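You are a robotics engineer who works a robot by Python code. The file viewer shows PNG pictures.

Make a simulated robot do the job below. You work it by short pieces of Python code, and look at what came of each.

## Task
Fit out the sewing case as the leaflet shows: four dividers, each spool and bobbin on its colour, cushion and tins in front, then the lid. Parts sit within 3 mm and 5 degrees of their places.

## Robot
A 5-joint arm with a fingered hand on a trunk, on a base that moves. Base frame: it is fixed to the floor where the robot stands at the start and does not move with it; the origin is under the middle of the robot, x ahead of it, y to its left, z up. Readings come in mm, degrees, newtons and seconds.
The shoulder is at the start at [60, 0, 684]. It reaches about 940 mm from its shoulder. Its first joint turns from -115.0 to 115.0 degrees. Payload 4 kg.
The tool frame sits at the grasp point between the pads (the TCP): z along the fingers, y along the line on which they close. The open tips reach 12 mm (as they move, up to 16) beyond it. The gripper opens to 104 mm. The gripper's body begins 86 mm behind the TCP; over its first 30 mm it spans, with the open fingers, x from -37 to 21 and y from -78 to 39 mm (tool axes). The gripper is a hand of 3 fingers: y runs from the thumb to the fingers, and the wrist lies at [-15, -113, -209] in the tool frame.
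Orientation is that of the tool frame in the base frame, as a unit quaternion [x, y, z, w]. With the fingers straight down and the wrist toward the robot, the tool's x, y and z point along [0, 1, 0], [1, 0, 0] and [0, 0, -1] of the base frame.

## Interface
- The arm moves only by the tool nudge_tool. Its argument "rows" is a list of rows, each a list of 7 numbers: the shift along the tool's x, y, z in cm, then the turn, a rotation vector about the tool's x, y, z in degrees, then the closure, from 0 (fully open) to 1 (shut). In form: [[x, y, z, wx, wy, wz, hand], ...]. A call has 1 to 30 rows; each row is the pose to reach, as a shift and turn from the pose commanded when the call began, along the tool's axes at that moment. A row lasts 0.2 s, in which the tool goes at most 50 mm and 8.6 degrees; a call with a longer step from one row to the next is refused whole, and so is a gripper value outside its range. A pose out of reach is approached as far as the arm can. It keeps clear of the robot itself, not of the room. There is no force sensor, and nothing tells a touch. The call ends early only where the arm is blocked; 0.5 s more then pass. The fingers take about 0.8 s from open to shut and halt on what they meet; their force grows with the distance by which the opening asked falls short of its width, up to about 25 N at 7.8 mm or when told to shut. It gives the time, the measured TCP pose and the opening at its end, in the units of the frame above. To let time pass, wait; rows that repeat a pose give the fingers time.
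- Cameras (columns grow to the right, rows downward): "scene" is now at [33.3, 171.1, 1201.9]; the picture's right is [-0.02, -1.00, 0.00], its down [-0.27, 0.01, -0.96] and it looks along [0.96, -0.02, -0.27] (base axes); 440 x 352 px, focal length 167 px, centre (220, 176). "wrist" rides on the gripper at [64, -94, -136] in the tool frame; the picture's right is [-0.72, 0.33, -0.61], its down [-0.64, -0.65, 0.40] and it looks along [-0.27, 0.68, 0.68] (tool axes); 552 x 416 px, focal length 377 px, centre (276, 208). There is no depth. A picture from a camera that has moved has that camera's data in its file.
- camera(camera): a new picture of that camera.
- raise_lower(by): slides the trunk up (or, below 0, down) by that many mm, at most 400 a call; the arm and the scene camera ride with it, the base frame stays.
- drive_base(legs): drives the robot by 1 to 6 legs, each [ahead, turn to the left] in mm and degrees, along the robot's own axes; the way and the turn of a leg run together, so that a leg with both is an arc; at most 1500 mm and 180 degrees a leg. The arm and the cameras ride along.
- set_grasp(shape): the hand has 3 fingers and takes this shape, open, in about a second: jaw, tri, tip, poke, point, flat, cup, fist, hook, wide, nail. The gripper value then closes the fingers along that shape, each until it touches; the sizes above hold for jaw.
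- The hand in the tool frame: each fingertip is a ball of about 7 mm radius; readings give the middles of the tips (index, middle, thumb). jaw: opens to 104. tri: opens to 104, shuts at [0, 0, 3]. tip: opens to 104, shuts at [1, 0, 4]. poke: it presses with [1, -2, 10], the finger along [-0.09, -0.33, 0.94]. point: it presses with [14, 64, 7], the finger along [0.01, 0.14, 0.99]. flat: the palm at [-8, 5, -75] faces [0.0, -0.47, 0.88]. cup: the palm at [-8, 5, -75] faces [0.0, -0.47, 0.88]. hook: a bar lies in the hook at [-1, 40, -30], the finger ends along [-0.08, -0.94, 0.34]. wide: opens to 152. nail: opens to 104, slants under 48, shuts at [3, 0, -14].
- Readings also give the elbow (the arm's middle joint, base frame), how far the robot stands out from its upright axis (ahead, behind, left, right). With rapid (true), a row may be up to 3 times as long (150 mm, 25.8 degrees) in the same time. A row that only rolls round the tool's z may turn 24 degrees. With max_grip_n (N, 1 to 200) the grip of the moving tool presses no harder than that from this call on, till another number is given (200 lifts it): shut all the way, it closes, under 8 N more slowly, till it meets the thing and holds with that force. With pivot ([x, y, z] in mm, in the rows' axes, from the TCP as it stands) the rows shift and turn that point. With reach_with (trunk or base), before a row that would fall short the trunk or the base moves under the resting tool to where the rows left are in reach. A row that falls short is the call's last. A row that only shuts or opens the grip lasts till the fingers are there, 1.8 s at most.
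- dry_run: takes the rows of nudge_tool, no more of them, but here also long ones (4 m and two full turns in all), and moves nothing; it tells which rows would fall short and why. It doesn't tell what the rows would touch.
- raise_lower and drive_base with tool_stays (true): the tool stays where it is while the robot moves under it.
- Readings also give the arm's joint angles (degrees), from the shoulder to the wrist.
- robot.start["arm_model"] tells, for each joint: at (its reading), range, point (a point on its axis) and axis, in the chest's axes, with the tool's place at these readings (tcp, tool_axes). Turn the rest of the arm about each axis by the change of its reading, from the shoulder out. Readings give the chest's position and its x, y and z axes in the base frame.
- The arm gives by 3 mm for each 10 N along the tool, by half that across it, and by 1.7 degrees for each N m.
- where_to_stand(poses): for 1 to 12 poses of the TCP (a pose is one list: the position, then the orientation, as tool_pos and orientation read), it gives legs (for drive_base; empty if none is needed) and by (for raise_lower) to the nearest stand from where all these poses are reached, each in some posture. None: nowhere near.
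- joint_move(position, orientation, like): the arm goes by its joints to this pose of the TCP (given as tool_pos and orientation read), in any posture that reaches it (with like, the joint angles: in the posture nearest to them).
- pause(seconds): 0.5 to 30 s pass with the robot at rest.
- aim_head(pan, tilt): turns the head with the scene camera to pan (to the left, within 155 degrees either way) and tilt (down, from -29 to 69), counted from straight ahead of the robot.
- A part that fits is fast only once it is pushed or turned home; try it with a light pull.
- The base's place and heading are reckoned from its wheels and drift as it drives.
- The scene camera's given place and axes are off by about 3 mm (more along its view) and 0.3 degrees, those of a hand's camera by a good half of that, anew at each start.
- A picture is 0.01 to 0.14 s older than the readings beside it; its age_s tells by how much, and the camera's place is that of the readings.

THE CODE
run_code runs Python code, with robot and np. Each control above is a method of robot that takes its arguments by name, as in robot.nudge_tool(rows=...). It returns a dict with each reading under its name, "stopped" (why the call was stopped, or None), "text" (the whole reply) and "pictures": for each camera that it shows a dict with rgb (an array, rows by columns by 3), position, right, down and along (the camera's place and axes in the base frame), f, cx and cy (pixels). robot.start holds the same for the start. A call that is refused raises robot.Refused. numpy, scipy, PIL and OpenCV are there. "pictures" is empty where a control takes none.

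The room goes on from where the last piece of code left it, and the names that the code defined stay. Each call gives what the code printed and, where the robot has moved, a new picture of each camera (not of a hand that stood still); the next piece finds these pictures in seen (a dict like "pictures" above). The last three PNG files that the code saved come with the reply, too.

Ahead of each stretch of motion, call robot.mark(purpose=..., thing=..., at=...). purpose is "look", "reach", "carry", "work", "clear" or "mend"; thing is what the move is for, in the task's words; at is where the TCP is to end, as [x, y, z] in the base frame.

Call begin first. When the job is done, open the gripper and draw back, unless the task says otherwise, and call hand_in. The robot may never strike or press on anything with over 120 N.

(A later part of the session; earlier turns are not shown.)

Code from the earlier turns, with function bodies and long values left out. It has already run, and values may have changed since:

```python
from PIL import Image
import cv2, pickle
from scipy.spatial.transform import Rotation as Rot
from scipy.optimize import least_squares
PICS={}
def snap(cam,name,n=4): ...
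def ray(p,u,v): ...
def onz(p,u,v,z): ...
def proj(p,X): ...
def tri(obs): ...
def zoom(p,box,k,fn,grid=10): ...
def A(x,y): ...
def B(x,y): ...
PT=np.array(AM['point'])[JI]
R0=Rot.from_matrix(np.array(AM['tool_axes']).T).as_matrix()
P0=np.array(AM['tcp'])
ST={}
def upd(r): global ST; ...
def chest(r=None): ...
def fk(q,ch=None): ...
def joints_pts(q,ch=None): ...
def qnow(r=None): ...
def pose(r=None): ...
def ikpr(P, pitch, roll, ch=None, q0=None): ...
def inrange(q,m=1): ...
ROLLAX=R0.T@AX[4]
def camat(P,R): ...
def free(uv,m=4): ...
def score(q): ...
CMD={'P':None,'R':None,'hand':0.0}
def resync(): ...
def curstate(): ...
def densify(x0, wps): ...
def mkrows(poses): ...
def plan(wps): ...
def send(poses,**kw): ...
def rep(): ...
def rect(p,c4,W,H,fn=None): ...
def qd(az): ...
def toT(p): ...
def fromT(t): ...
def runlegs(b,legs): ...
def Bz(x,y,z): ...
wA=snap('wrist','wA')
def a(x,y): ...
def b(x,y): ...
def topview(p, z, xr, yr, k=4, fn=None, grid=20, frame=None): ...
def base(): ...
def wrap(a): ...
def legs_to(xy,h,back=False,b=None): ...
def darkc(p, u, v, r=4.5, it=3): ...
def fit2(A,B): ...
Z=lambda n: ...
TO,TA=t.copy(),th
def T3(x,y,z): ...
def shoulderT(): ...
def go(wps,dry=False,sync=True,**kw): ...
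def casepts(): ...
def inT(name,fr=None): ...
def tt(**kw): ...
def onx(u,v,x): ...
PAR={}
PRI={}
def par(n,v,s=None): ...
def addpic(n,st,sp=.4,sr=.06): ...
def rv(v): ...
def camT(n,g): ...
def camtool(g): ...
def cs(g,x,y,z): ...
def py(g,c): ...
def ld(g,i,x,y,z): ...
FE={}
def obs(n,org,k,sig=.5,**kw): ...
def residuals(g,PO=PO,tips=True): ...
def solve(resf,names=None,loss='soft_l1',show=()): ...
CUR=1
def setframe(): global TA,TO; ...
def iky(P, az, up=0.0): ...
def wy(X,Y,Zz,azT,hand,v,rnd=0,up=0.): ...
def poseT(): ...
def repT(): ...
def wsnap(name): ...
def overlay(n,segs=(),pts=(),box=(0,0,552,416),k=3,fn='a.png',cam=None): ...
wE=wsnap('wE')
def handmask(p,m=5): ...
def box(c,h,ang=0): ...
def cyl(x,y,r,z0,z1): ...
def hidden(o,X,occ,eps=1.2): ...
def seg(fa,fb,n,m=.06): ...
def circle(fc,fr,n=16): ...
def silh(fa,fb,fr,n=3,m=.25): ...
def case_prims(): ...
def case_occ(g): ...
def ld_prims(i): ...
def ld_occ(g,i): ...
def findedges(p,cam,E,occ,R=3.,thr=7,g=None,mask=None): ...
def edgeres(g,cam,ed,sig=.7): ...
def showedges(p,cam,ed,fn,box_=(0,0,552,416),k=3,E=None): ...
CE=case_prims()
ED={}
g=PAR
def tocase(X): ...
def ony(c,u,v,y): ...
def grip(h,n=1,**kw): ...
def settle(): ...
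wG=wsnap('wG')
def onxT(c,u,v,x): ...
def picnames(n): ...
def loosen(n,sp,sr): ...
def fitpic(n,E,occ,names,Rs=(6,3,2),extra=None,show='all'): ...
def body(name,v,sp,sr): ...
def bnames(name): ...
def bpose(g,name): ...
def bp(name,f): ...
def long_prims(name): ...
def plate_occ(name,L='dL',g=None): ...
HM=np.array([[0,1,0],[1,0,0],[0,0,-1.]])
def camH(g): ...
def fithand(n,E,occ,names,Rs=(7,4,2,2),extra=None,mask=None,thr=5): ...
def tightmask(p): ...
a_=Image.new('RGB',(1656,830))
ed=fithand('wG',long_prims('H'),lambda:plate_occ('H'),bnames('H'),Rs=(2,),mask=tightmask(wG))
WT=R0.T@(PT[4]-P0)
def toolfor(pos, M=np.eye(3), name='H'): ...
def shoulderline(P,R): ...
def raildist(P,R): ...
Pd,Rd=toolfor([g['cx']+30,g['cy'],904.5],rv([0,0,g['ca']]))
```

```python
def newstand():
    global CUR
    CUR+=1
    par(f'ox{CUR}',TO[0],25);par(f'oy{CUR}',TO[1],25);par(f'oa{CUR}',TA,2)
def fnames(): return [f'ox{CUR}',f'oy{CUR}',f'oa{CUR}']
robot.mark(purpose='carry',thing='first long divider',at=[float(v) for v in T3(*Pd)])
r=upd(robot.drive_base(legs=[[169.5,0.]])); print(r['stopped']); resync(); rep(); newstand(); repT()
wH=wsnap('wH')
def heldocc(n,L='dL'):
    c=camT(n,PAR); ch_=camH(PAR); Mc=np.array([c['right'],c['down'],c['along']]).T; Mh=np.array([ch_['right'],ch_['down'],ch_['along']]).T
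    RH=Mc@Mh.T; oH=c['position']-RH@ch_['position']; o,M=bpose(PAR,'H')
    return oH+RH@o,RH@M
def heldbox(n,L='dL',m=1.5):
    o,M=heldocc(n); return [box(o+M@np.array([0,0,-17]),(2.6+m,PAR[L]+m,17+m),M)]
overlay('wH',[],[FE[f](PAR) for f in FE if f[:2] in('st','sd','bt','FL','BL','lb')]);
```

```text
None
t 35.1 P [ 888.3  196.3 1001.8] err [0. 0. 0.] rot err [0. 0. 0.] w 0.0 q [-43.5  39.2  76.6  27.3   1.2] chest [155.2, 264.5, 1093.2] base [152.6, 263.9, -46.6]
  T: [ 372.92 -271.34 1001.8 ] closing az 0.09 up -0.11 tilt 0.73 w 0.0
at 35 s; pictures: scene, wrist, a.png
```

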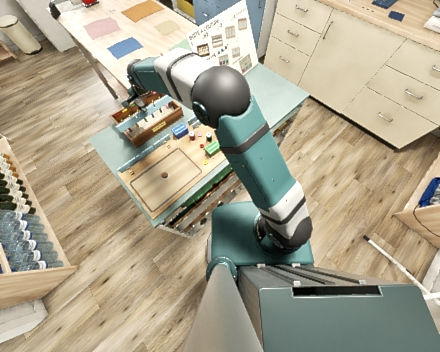

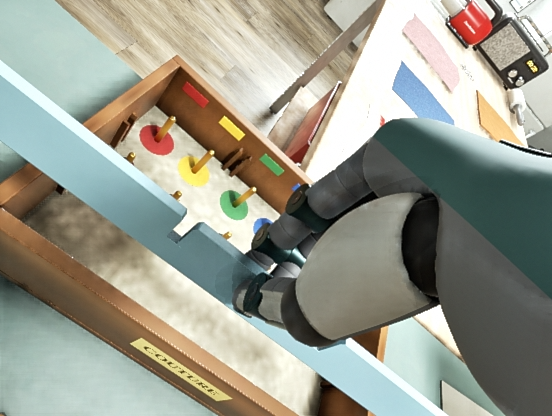

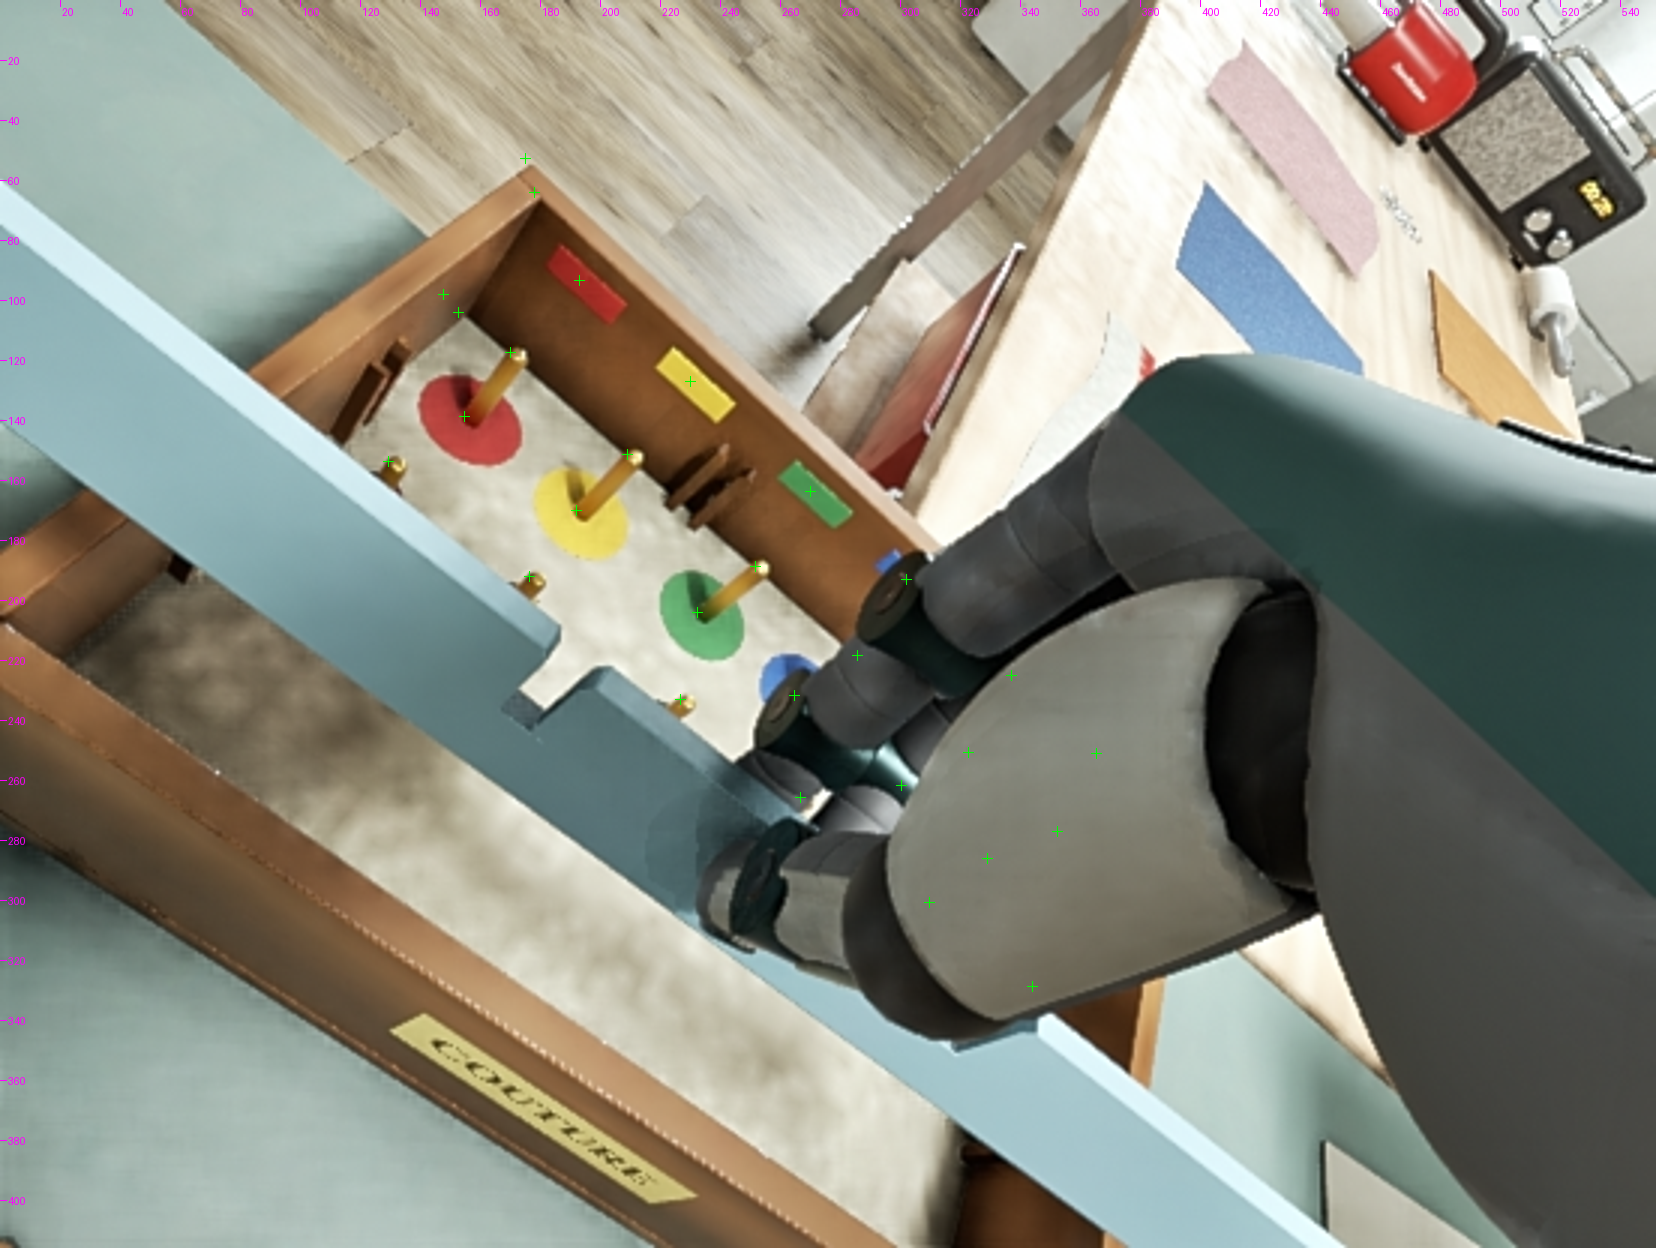

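```python
loosen('wH',.7,.08)
fitpic('wH',CE,lambda:case_occ(PAR)+heldbox('wH'),fnames()+picnames('wH'),Rs=(6,3,2)); setframe()
def refit_hand(n,E=None,Rs=(4,2,2),sp=(.6,3,3),sr=(1,3,1.5)):
    body('H',[PAR[k] for k in bnames('H')],sp,sr); PRI['Hx']=(0,.6)
    return fithand(n,E or long_prims('H'),lambda:plate_occ('H'),bnames('H'),Rs=Rs,mask=tightmask(PICS[n]))
refit_hand('wH')
def partway(pos,az,hand,v,rnd=0,lean=0.):
    # waypoint that puts the held plate's origin at pos with its normal at azimuth az (T); the tilt in its plane is what is left
    o,Mh=bpose(PAR,'H'); ot=HM.T@o; nt=HM.T@Mh[:,0]; Pb=T3(*pos); nd=rv([0,0,az+TA])@rv([0,lean,0])@np.array([1.,0,0])
    q0,e=ikpr(Pb,143,0)
    def f(q):
        p,R=fk(q); return np.r_[p+R@ot-Pb,500*(R@nt-nd)]
    s=least_squares(f,q0); q=s.x; p,R=fk(q)
    if np.linalg.norm(s.fun)>.5: raise Exception('no pose')
    partway.tilt=np.degrees(np.arcsin((R@HM.T@Mh[:,1])[2])); partway.q=q
    return (p,q[1:4].sum(),q[4],hand,v,rnd)
def heldreport(n):
    o,M=heldocc(n); c=tocase(o); Mc=rv([0,0,-PAR['ca']])@M
    print('held in case frame: x %.2f y %.2f top %.2f | az %.2f tilt %.2f lean %.2f'%(c[0],c[1],o[2],np.degrees(np.arctan2(Mc[1,0],Mc[0,0])),np.degrees(np.arcsin(Mc[2,1])),-np.degrees(np.arcsin(Mc[2,0]))))
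    return c,o[2],Mc
heldreport('wH')
w=partway(cs(g,30,0,965),g['ca'],1,30); print(partway.tilt,partway.q)
go([w]); repT()
wI=wsnap('wI'); loosen('wI',1.2,.12)
refit_hand('wI')
fitpic('wI',CE,lambda:case_occ(PAR)+heldbox('wI'),picnames('wI'),Rs=(4,2,2)); heldreport('wI')
showedges(wI,camT('wI',PAR),ED['wI'],'a.png')
```

```text
n 143 rms 1.79 | 
n 144 rms 0.38 | 
n 144 rms 0.31 | ox2=537.63(0.87) oy2=493.76(1.06) oa2=-4.42(0.10) wHpx=-0.00(0.70) wHpy=0.00(0.70) wHpz=-0.01(0.39) wHrx=0.02(0.07) wHry=0.01(0.06) wHrz=0.00(0.08)
n 63 rms 0.95 | 
n 64 rms 0.59 | 
n 63 rms 0.59 | Hx=0.50(0.38) Hy=-1.79(0.13) Hz=6.23(0.52) Ha=-0.63(0.36) Hb=3.59(0.28) Hc=0.58(0.26)
held in case frame: x -80.75 y 19.34 top 1007.95 | az 0.77 tilt 0.12 lean 3.77
-0.47043467885830786 [-42.09  64.46  38.8   36.12   0.27]
t 36.7 P [996.4 171.8 958.8] err [-0.85  1.83  0.04] rot err [-0.04  0.19  0.22] w 0.0 q [-42.2  64.6  38.3  36.5   0.1] chest [153.5, 266.0, 1094.1] base [152.5, 264.0, -46.6]
  T: [ 482.22 -285.64  958.8 ] closing az -0.29 up 3.40 tilt 0.14 w 0.0
n 60 rms 0.35 | 
n 65 rms 0.34 | 
n 65 rms 0.34 | Hx=0.32(0.34) Hy=-1.60(0.12) Hz=6.37(0.47) Ha=-0.32(0.34) Hb=3.80(0.27) Hc=-0.20(0.25)
n 116 rms 0.74 | 
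n 114 rms 0.49 | wIpx=0.23(0.39) wIpy=0.50(0.33) wIpz=-0.11(0.28) wIrx=0.08(0.07) wIry=0.02(0.11) wIrz=0.03(0.05)
n 114 rms 0.48 | wIpx=0.23(0.39) wIpy=0.50(0.33) wIpz=-0.11(0.28) wIrx=0.08(0.07) wIry=0.02(0.11) wIrz=0.03(0.05)
held in case frame: x 28.52 y 2.99 top 965.64 | az -0.46 tilt -0.22 lean 0.35
at 37 s; pictures: scene, wrist, a.png
```

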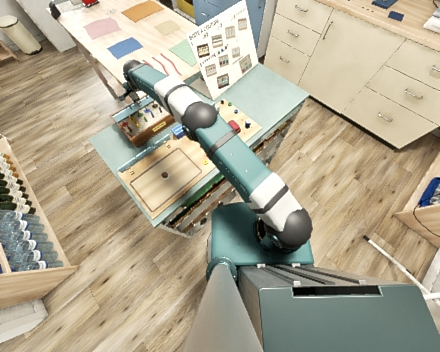

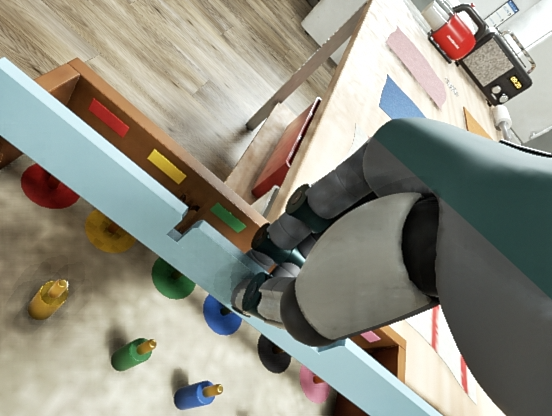

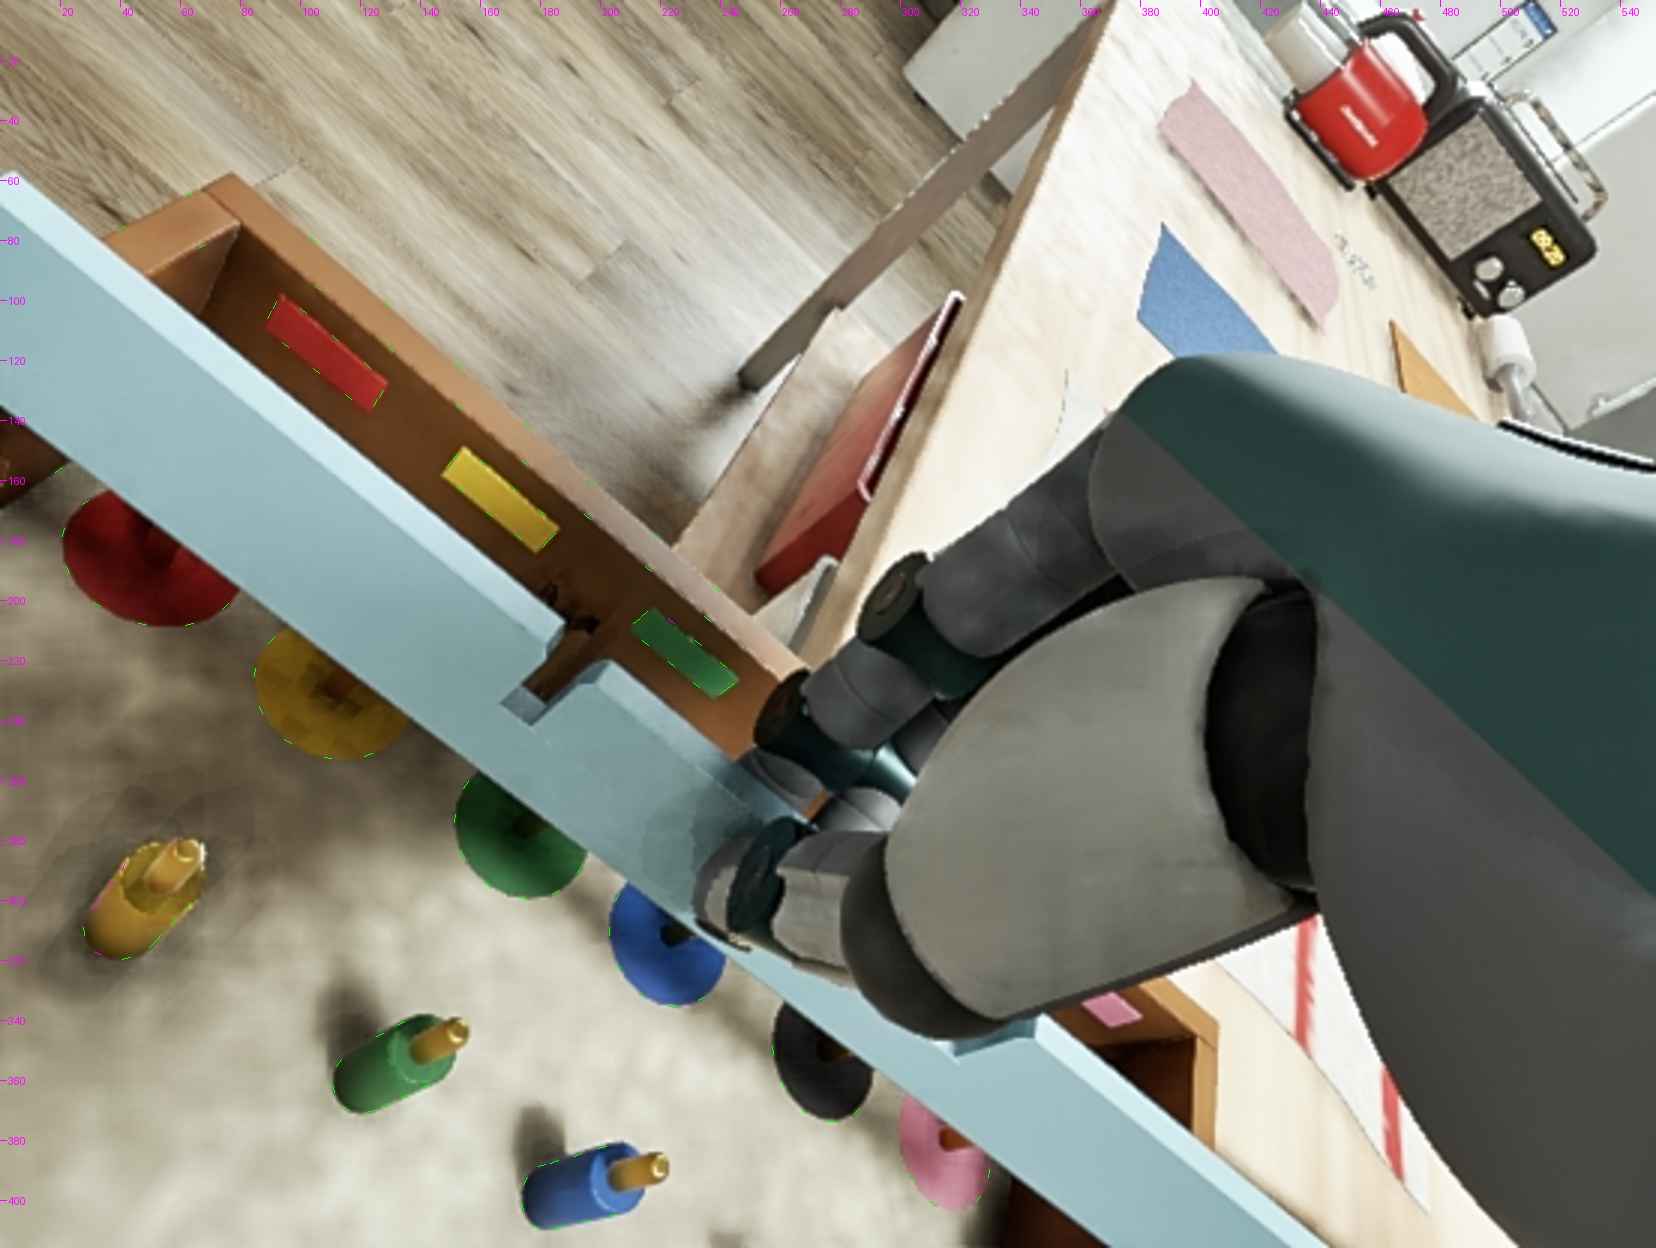

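```python
def toolT(n):
    c=camT(n,PAR); ct=camtool(PAR); Mc=np.array([c['right'],c['down'],c['along']]).T; Mt=np.array([ct['right'],ct['down'],ct['along']]).T
    R=Mc@Mt.T; return c['position']-R@ct['position'],R
XS_={}
def setref(n=None):
    # the reference for relative rows: the reading, or the pose that picture n gives
    q=qnow()
    if n is None: P,R=pose()
    else:
        Pt,Rt=toolT(n); P=T3(*Pt); R=rv([0,0,TA])@Rt
    s=least_squares(lambda q:np.r_[fk(q)[0]-P,100*Rot.from_matrix(fk(q)[1].T@R).as_rotvec()],q)
    q=s.x; CMD['P']=P.copy(); CMD['R']=fk(q)[1]; XS_['pr']=(q[1:4].sum(),q[4])
def curstate(): return np.r_[CMD['P'],XS_['pr'],CMD['hand']]
def go(wps,ref='read',hold=0,quiet=False,**kw):
    if ref=='read': setref()
    elif ref!='keep': setref(ref)
    poses,qs=plan(wps); poses+= [poses[-1]]*hold
    r=send(poses,**kw); XS_['pr']=(wps[-1][1],wps[-1][2])
    if not quiet: rep()
    return r
def grip(h,n=1,**kw): return send([(CMD['P'].copy(),CMD['R'].copy(),h)]*n,**kw)
NP=[0]
def lookheld(occ=lambda:[],E=None,fn=None):
    NP[0]+=1; n=f'p{NP[0]}'; wsnap(n); loosen(n,1.2,.12)
    import io,contextlib
    with contextlib.redirect_stdout(io.StringIO()) as f:
        refit_hand(n,E); fitpic(n,CE,lambda:case_occ(PAR)+heldbox(n)+occ(),picnames(n),Rs=(4,2,2))
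    L=[l for l in f.getvalue().splitlines() if '=' in l]; print(L[0]);print(L[-1]); heldreport(n)
    if fn: showedges(PICS[n],camT(n,PAR),ED[n],fn)
    return n
w=partway(cs(g,30,.3,964.5),g['ca']-.2,1,6); print(partway.tilt)
go([w],ref='wI',hold=1); repT()
n=lookheld()
```

```text
-0.6688462451076039
t 37.3 P [998.5 167.8 957.8] err [ 1.05 -2.2  -0.31] rot err [ 0.18 -0.12 -0.27] w 0.0 q [-42.   64.8  38.2  35.9  -0.3] chest [153.5, 265.9, 1094.0] base [152.5, 264.0, -46.6]
  T: [ 484.62 -289.47  957.8 ] closing az -0.19 up 3.90 tilt -0.17 w 0.0
n 65 rms 0.34 | Hx=0.32(0.34) Hy=-1.60(0.12) Hz=6.35(0.46) Ha=-0.31(0.34) Hb=3.79(0.27) Hc=-0.23(0.25)
n 126 rms 0.54 | p1px=0.04(0.39) p1py=1.39(0.31) p1pz=0.18(0.27) p1rx=0.02(0.07) p1ry=0.01(0.11) p1rz=0.08(0.05)
held in case frame: x 30.47 y 0.12 top 964.48 | az -0.43 tilt -0.51 lean -0.08
at 37 s; pictures: scene, wrist
```

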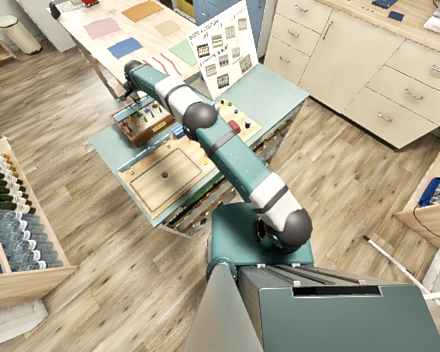

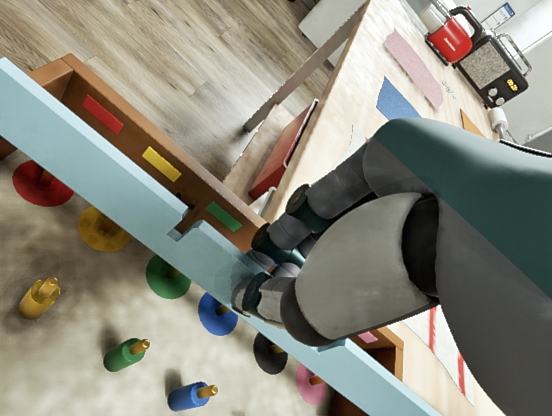

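```python
w=partway(cs(g,30.1,.3,946),g['ca']-.35,1,7); print(partway.tilt)
go([w],ref=n,hold=1); repT()
n=lookheld()
```

```text
-0.5482217546531382
t 38.1 P [997.1 167.6 939.5] err [-0.45 -2.4  -0.14] rot err [ 0.08 -0.12 -0.15] w 0.0 q [-41.9  65.6  39.8  33.6  -0.3] chest [153.6, 266.0, 1094.0] base [152.5, 264.0, -46.6]
  T: [ 483.24 -289.78  939.5 ] closing az -0.19 up 3.90 tilt -0.17 w 0.0
n 65 rms 0.36 | Hx=0.21(0.38) Hy=-1.53(0.12) Hz=6.52(0.52) Ha=-0.10(0.35) Hb=3.77(0.28) Hc=-0.46(0.26)
n 104 rms 0.53 | p2px=-0.18(0.35) p2py=0.83(0.34) p2pz=-0.20(0.27) p2rx=0.06(0.08) p2ry=0.02(0.11) p2rz=0.01(0.06)
held in case frame: x 29.89 y -0.50 top 946.12 | az -0.64 tilt -0.28 lean -0.13
at 38 s; pictures: scene, wrist
```

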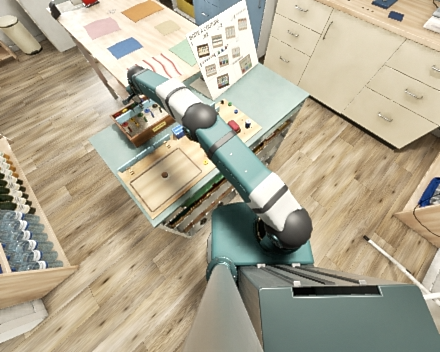

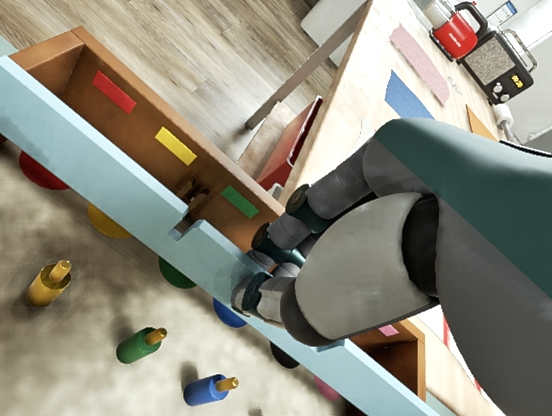

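```python
w1_=partway(cs(g,30,0,936),g['ca']-.4,1,8,4); w=partway(cs(g,30,0,922),g['ca']-.35,1,6); print(partway.tilt)
go([w1_,w],ref=n,hold=1); repT()
n=lookheld()
c,top,Mc=heldreport(n)
if abs(top-922)<1.5 and abs(PAR['Hz']-6.4)<1 and abs(PAR['Ha'])<1.3:
    w=partway(cs(g,30,0,904.2),g['ca']-.35,1,6)
    go([w],ref=n,hold=1); repT()
    n=lookheld(fn='a.png')
```

```text
-0.5427692851603226
t 39.4 P [996.5 169.8 916.2] err [-1.03  0.19  0.73] rot err [-0.04  0.01  0.02] w 0.0 q [-42.   67.5  40.   31.8  -0.6] chest [153.4, 266.0, 1094.0] base [152.5, 264.0, -46.6]
  T: [ 482.48 -287.63  916.2 ] closing az 0.22 up 3.75 tilt -0.51 w 0.0
n 63 rms 0.32 | Hx=0.30(0.38) Hy=-1.59(0.13) Hz=6.38(0.52) Ha=-0.21(0.35) Hb=3.88(0.28) Hc=0.11(0.25)
n 89 rms 0.84 | p3px=-0.81(0.30) p3py=-0.06(0.31) p3pz=-0.33(0.26) p3rx=0.04(0.08) p3ry=0.00(0.10) p3rz=0.04(0.06)
held in case frame: x 29.55 y 0.50 top 922.15 | az 0.26 tilt -0.63 lean 0.23
held in case frame: x 29.55 y 0.50 top 922.15 | az 0.26 tilt -0.63 lean 0.23
t 40.5 P [998.3 169.4 898.5] err [ 0.83 -0.33  0.69] rot err [ 0.   -0.18  0.03] w 0.0 q [-42.   68.7  40.6  29.8  -0.1] chest [153.4, 266.0, 1094.0] base [152.5, 264.0, -46.6]
  T: [ 484.3  -287.89  898.5 ] closing az -0.36 up 4.05 tilt 0.01 w 0.0
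n 60 rms 0.36 | Hx=0.25(0.38) Hy=-1.68(0.13) Hz=6.24(0.52) Ha=0.31(0.35) Hb=3.65(0.29) Hc=0.41(0.25)
n 106 rms 0.85 | p4px=-0.56(0.26) p4py=0.73(0.28) p4pz=-0.21(0.26) p4rx=0.05(0.08) p4ry=0.08(0.10) p4rz=0.05(0.06)
held in case frame: x 30.02 y 0.32 top 904.55 | az 0.14 tilt 0.27 lean -0.21
at 41 s; pictures: scene, wrist, a.png
```

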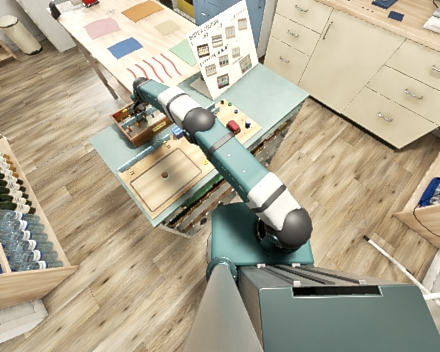

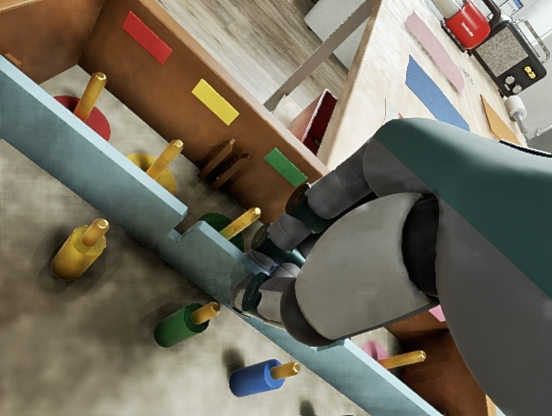

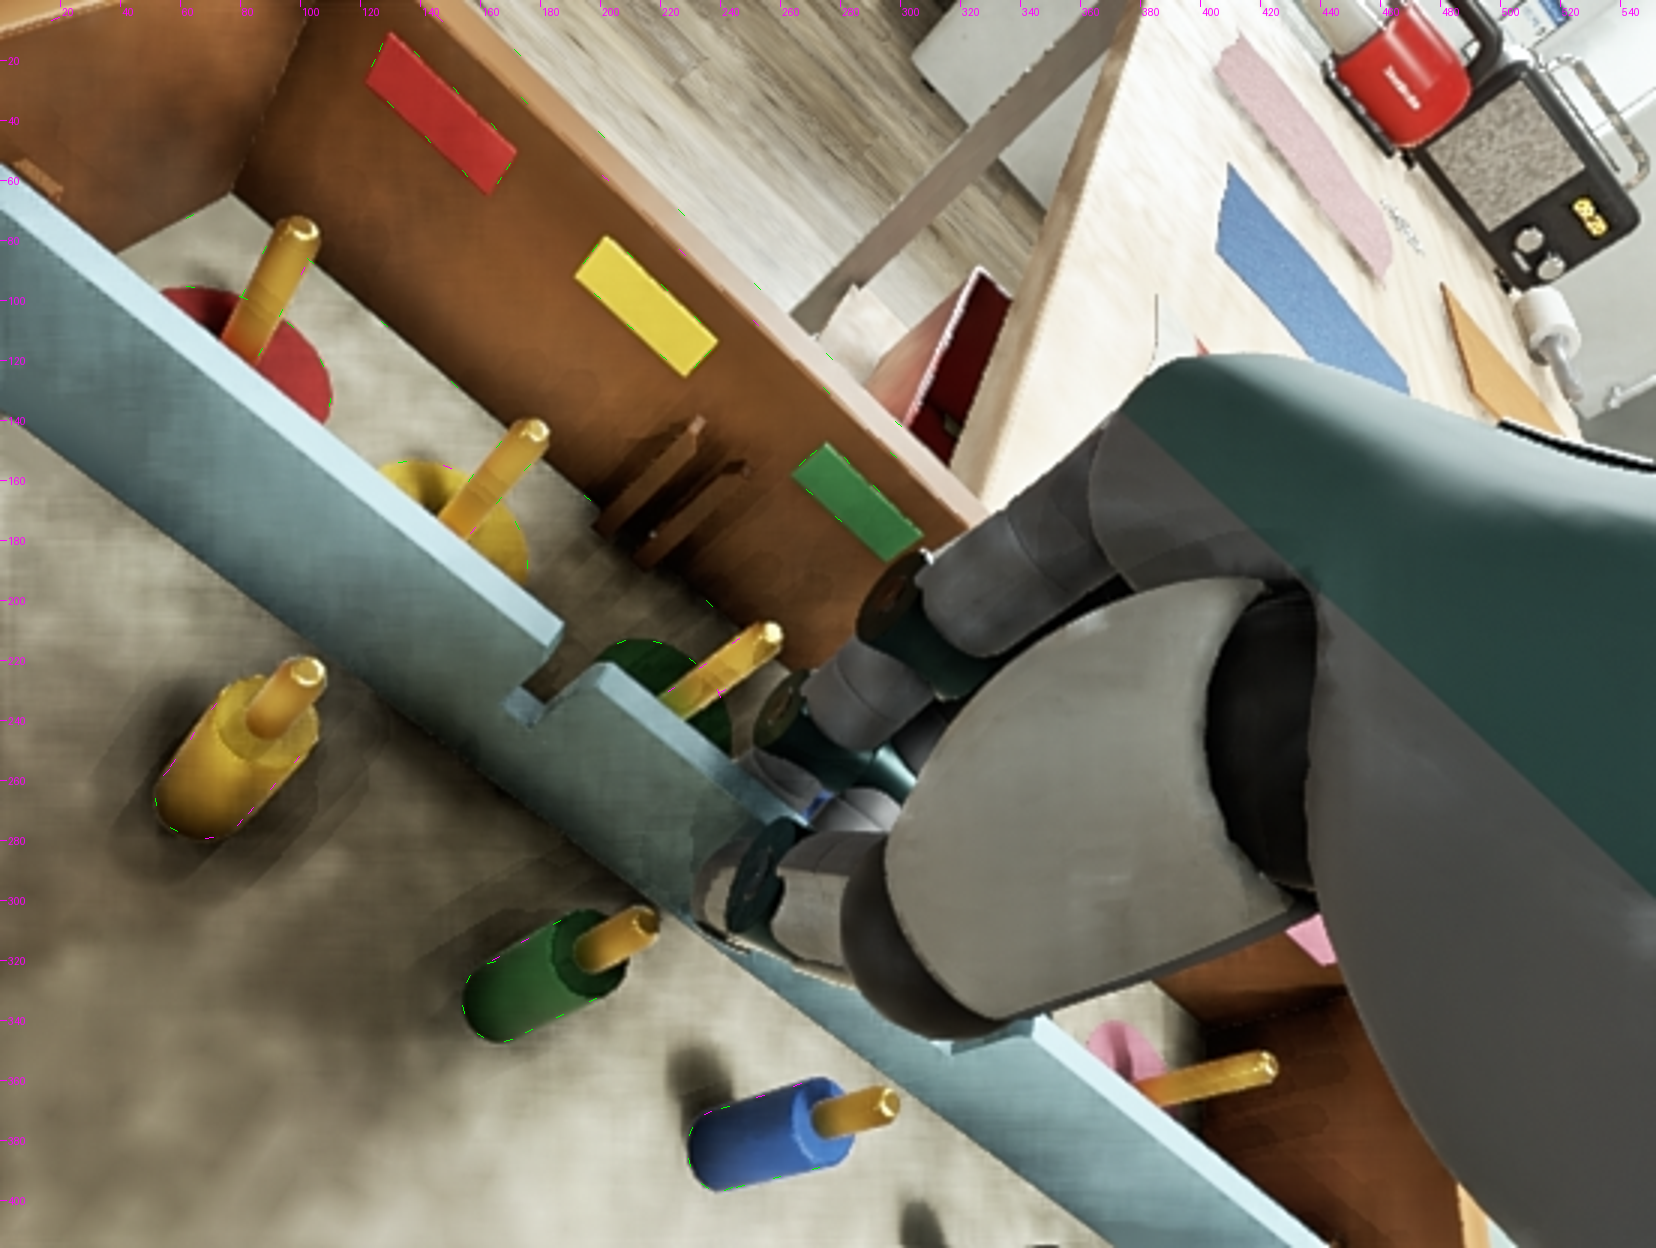

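```python
def rel(dz=0,dx=0,dy=0,hand=None,v=6,rnd=0,base_=None):
    b=base_ or (CMD['P'],*XS_['pr'],CMD['hand'])
    return (b[0]+rv([0,0,TA])@np.array([dx,dy,dz]),b[1],b[2],b[3] if hand is None else hand,v,rnd)
robot.mark(purpose='work',thing='first long divider, pressed home',at=[float(v) for v in CMD['P']-[0,0,2]])
go([rel(-2)],ref='keep',hold=1)
robot.mark(purpose='clear',thing='first long divider',at=[float(v) for v in CMD['P']+[0,0,100]])
grip(.87)
go([rel(35,v=20,rnd=12),rel(100,dx=-75,hand=.85,v=40)],ref='keep'); repT()
wJ=wsnap('wJ'); loosen('wJ',1.2,.12)
body('D1',[*cs(g,30,0,904.2),0,0,g['ca']],1.5,(.5,2,.5))
fitpic('wJ',{**CE,**long_prims('D1')},lambda:case_occ(PAR)+plate_occ('D1'),picnames('wJ')+bnames('D1'),Rs=(3,2))
showedges(wJ,camT('wJ',PAR),ED['wJ'],'a.png')
print(raildist(np.array([284.2,-154,898]),HM))
```

```text
t 41.2 P [998.1 168.9 897.7] err [ 0.63 -0.83  1.89] rot err [-0.09 -0.25 -0.05] w 0.0 q [-42.   68.8  40.7  29.5   0. ] chest [153.1, 265.9, 1094.1] base [152.5, 264.0, -46.6]
t 44.0 P [923.9 172.9 997.2] err [ 1.21 -2.61  1.39] rot err [-0.09 -0.25 -0.01] w 14.1 q [-41.9  44.1  70.3  24.5  -0.1] chest [153.2, 266.0, 1094.0] base [152.5, 264.0, -46.6]
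  T: [ 409.85 -290.13  997.2 ] closing az -0.44 up 4.14 tilt -0.07 w 14.1
n 235 rms 0.76 | 
n 241 rms 0.51 | wJpx=-0.40(0.25) wJpy=0.50(0.44) wJpz=-0.87(0.32) wJrx=0.08(0.08) wJry=-0.01(0.07) wJrz=0.06(0.06) D1x=483.50(0.64) D1y=-288.57(0.16) D1z=903.59(0.81) D1a=-0.02(0.35) D1b=-0.27(0.39) D1c=0.00(0.28)
(np.float64(-193.39879432887494), np.float64(678.0098787906537), array([-509.59, -128.91]))
at 44 s; pictures: scene, wrist, a.png
```

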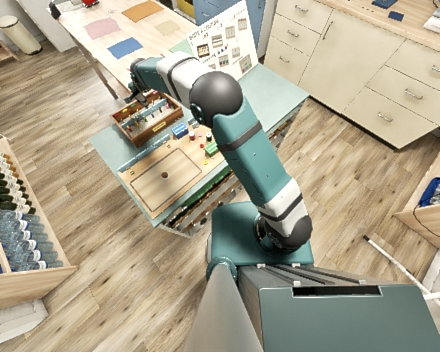

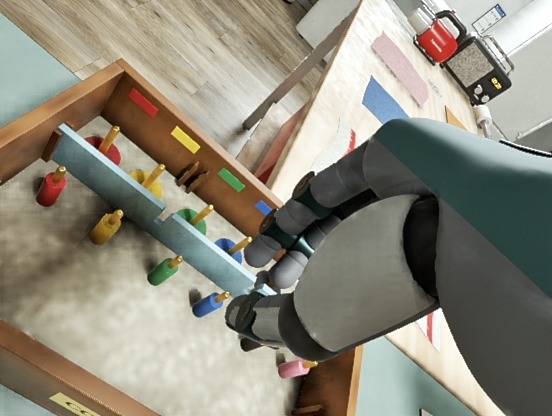

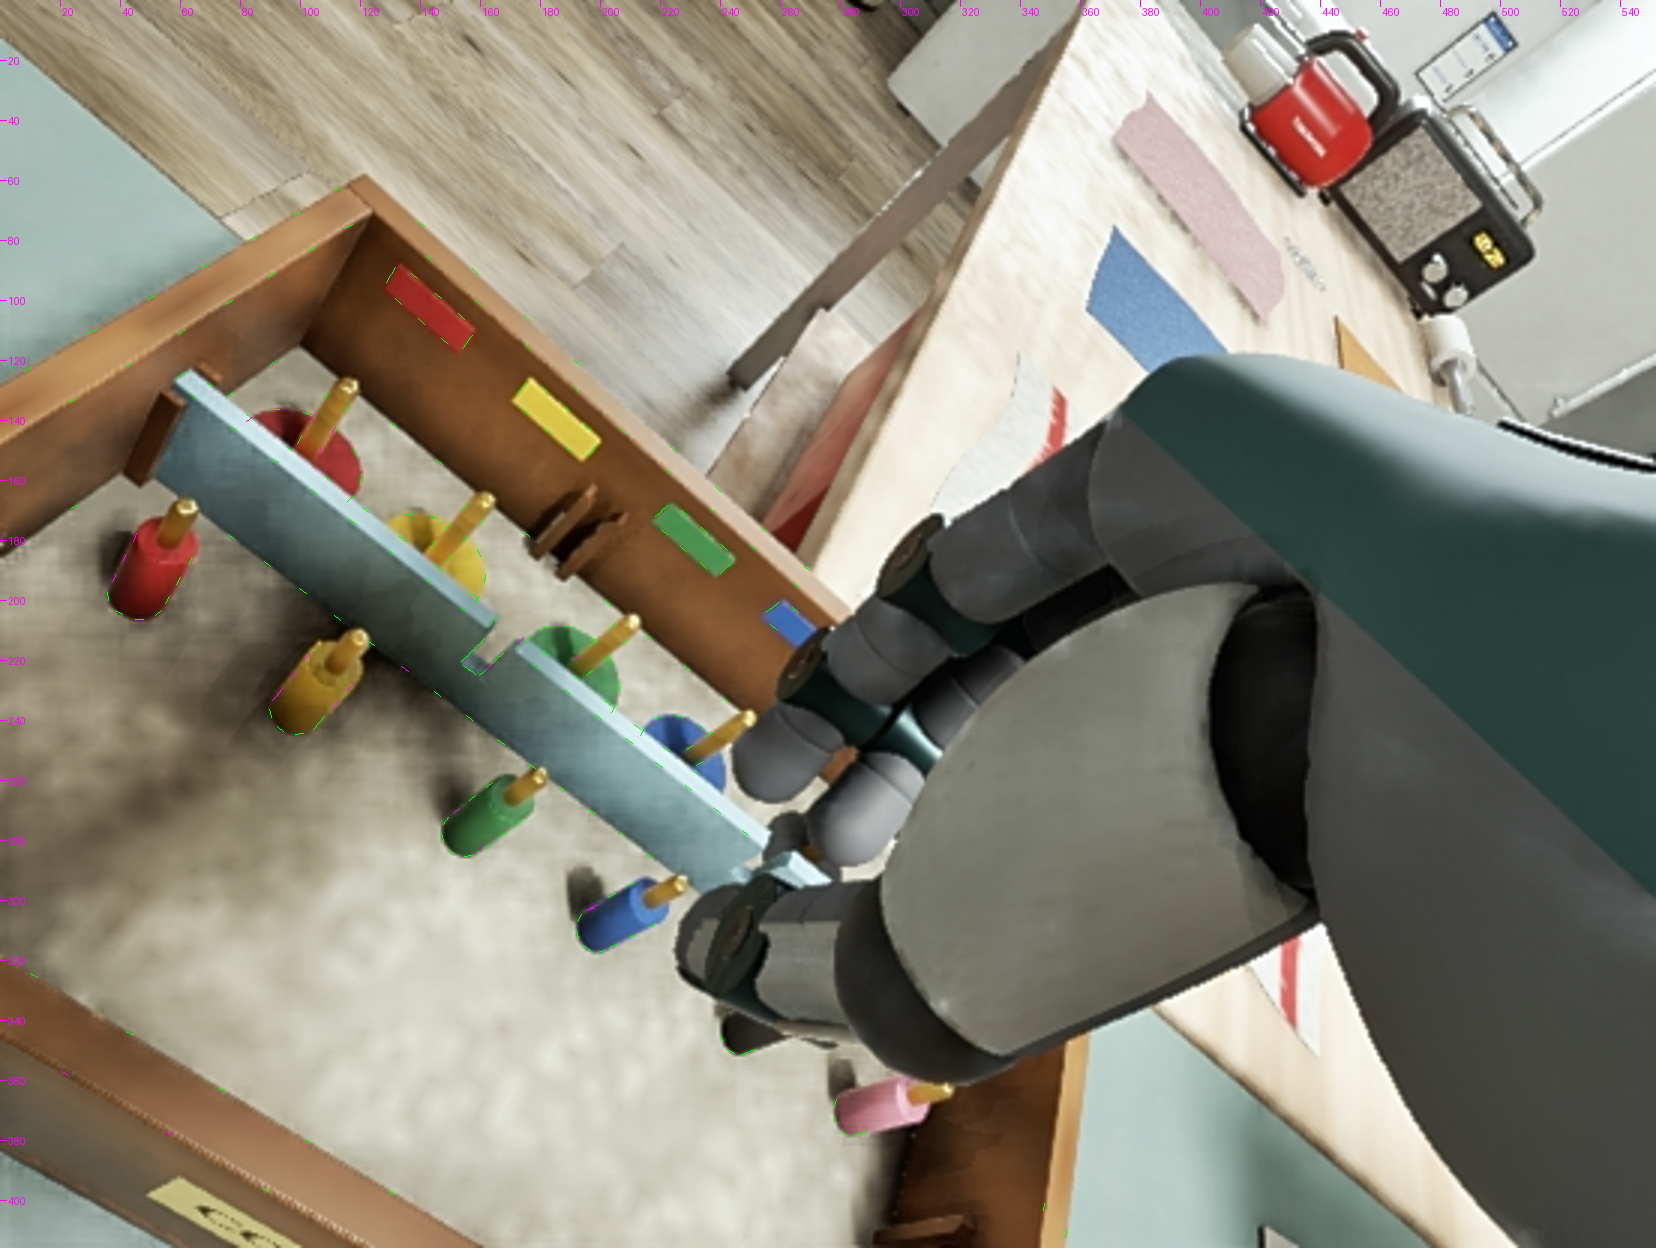

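```python
import io,contextlib
def quiet(f,*a,**k):
    with contextlib.redirect_stdout(io.StringIO()) as s: out=f(*a,**k)
    L=[l for l in s.getvalue().splitlines() if '=' in l]
    if L: print(L[-1])
    return out
def upH(up): return rv([0,-up,0])@HM
s_=raildist(np.array([284.0,-154,898]),upH(3.5)); print(s_)
robot.mark(purpose='reach',thing='second long divider',at=[float(v) for v in T3(284,-154,898)])
r=upd(robot.drive_base(legs=[[float(s_[0]),0.]])); print(r['stopped']); setref(); rep(); newstand(); repT()
wK=wsnap('wK'); loosen('wK',.8,.1)
body('Q2',[283.6,-159.7,902.8,0,0,.05],(.7,.7,.5),(.1,1,.2))
quiet(fitpic,'wK',{**CE,**long_prims('Q2'),**long_prims('D1')},lambda:case_occ(PAR)+plate_occ('D1')+plate_occ('Q2'),fnames()+picnames('wK')+bnames('Q2'),Rs=(6,3,2)); setframe()
showedges(wK,camT('wK',PAR),ED['wK'],'a.png')
print(iky(T3(284,-154,898),TA,3.5))
```

```text
(np.float64(-193.40302873366764), np.float64(668.5858500502209), array([-509.6 , -128.91]))
None
t 46.0 P [792.2 316.1 996.5] err [0. 0. 0.] rot err [ 0.02 -0.    0.01] w 14.1 q [-41.9  44.3  70.   24.7  -0.1] chest [22.8, 405.0, 1093.6] base [18.6, 409.3, -46.5]
  T: [ 267.51 -157.51  996.5 ] closing az -0.28 up 4.06 tilt 0.00 w 14.1
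n 156 rms 0.53 | ox3=536.64(1.14) oy3=491.26(1.20) oa3=-4.42(0.14) wKpx=0.00(0.80) wKpy=0.00(0.80) wKpz=0.05(0.51) wKrx=-0.05(0.09) wKry=0.01(0.07) wKrz=-0.00(0.10) Q2x=283.42(0.48) Q2y=-159.70(0.33) Q2z=902.79(0.39) Q2a=0.01(0.10) Q2b=-0.36(0.23) Q2c=0.04(0.11)
(np.float64(139.49181452637563), np.float64(-0.2773673567836897), np.float64(-0.1785230397588365), array([-42.08,  54.99,  67.26,  17.24,  -0.28]), np.float64(5.114395320592319e-13))
at 46 s; pictures: scene, wrist, a.png
```

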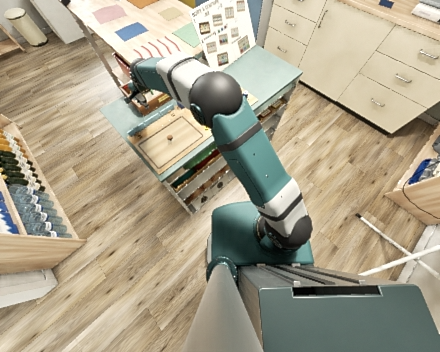

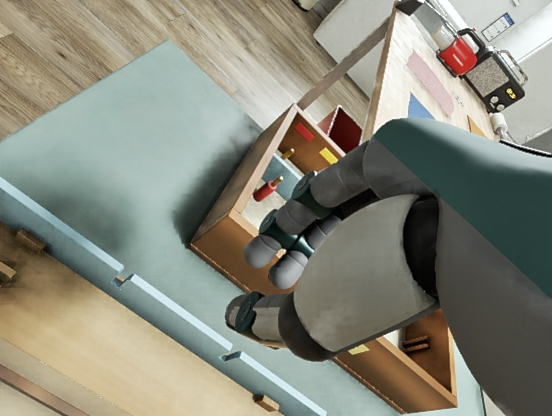

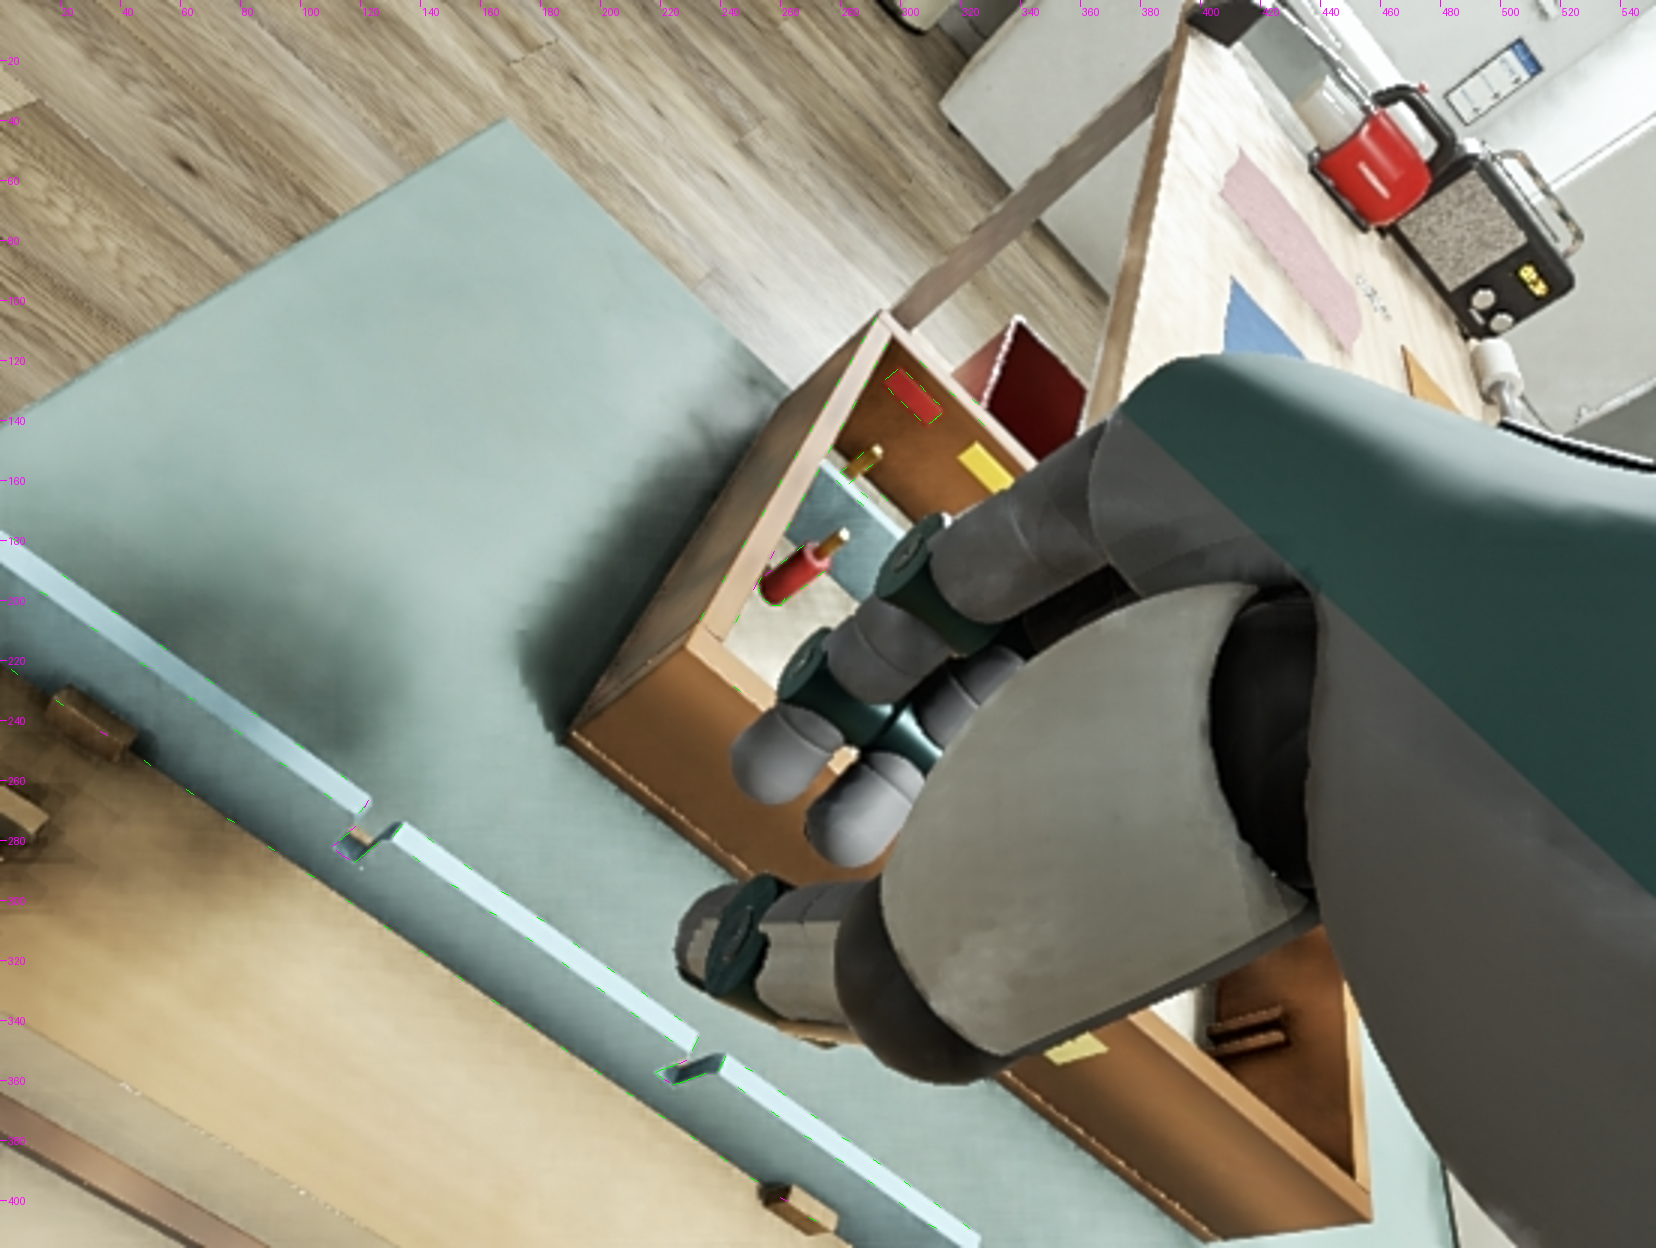

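```python
go([wy(283.6,-154,935,.05,.8,35,20,up=3.5),wy(283.6,-154,897.5,.05,.8,16,up=3.5)],ref='wK',hold=1); repT()
r=grip(1.0); print(r['fingertips'])
robot.mark(purpose='carry',thing='second long divider',at=[float(v) for v in T3(g['cx']-30,g['cy']+5.7,899)])
go([rel(15,v=10,rnd=5),rel(100,v=35)],ref='keep',hold=1); repT()
wL=wsnap('wL'); print(ST['fingertips'])
body('H',[0.2,-5.7,5.5,0,3.6,0.5],(.6,3,3),(.6,3,1.5))
ed=quiet(fithand,'wL',long_prims('H'),lambda:plate_occ('H'),bnames('H'),mask=tightmask(wL))
showedges(wL,camH(PAR),ed,'a.png')
Pd,Rd=toolfor([g['cx']-30,g['cy'],904.2],rv([0,0,g['ca']])); print(Pd,raildist(Pd,Rd))
```

```text
t 47.6 P [807.6 316.9 898.8] err [0.09 1.06 1.3 ] rot err [ 0.42 -0.34 -0.15] w 19.2 q [-42.2  54.9  67.5  16.8   0.1] chest [22.8, 405.1, 1093.7] base [18.7, 409.2, -46.5]
  T: [ 283.61 -152.93  898.8 ] closing az -0.13 up 3.80 tilt 0.23 w 19.2
[[6.0, 7.1, 3.7], [-12.2, 7.5, 2.8], [-0.2, -6.7, 3.1]]
t 50.6 P [807.8 315.2 998.2] err [ 0.29 -0.64  0.7 ] rot err [ 0.19 -0.4  -0.32] w 0.3 q [-42.1  47.6  63.8  27.8   0. ] chest [22.8, 405.0, 1093.6] base [18.7, 409.2, -46.5]
  T: [ 283.94 -154.61  998.2 ] closing az -0.28 up 3.89 tilt -0.00 w 0.3
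[[4.8, 6.5, 4.2], [-9.5, 7.2, 2.7], [-0.2, -6.7, 3.1]]
n 69 rms 0.54 | Hx=0.44(0.16) Hy=-7.39(0.10) Hz=7.37(0.22) Ha=0.17(0.15) Hb=2.80(0.22) Hc=1.04(0.11)
[ 423.35 -281.87  896.8 ] (np.float64(179.20405382648522), np.float64(677.0227373803224), array([-377.05, -241.86]))
at 51 s; pictures: scene, wrist, a.png
```

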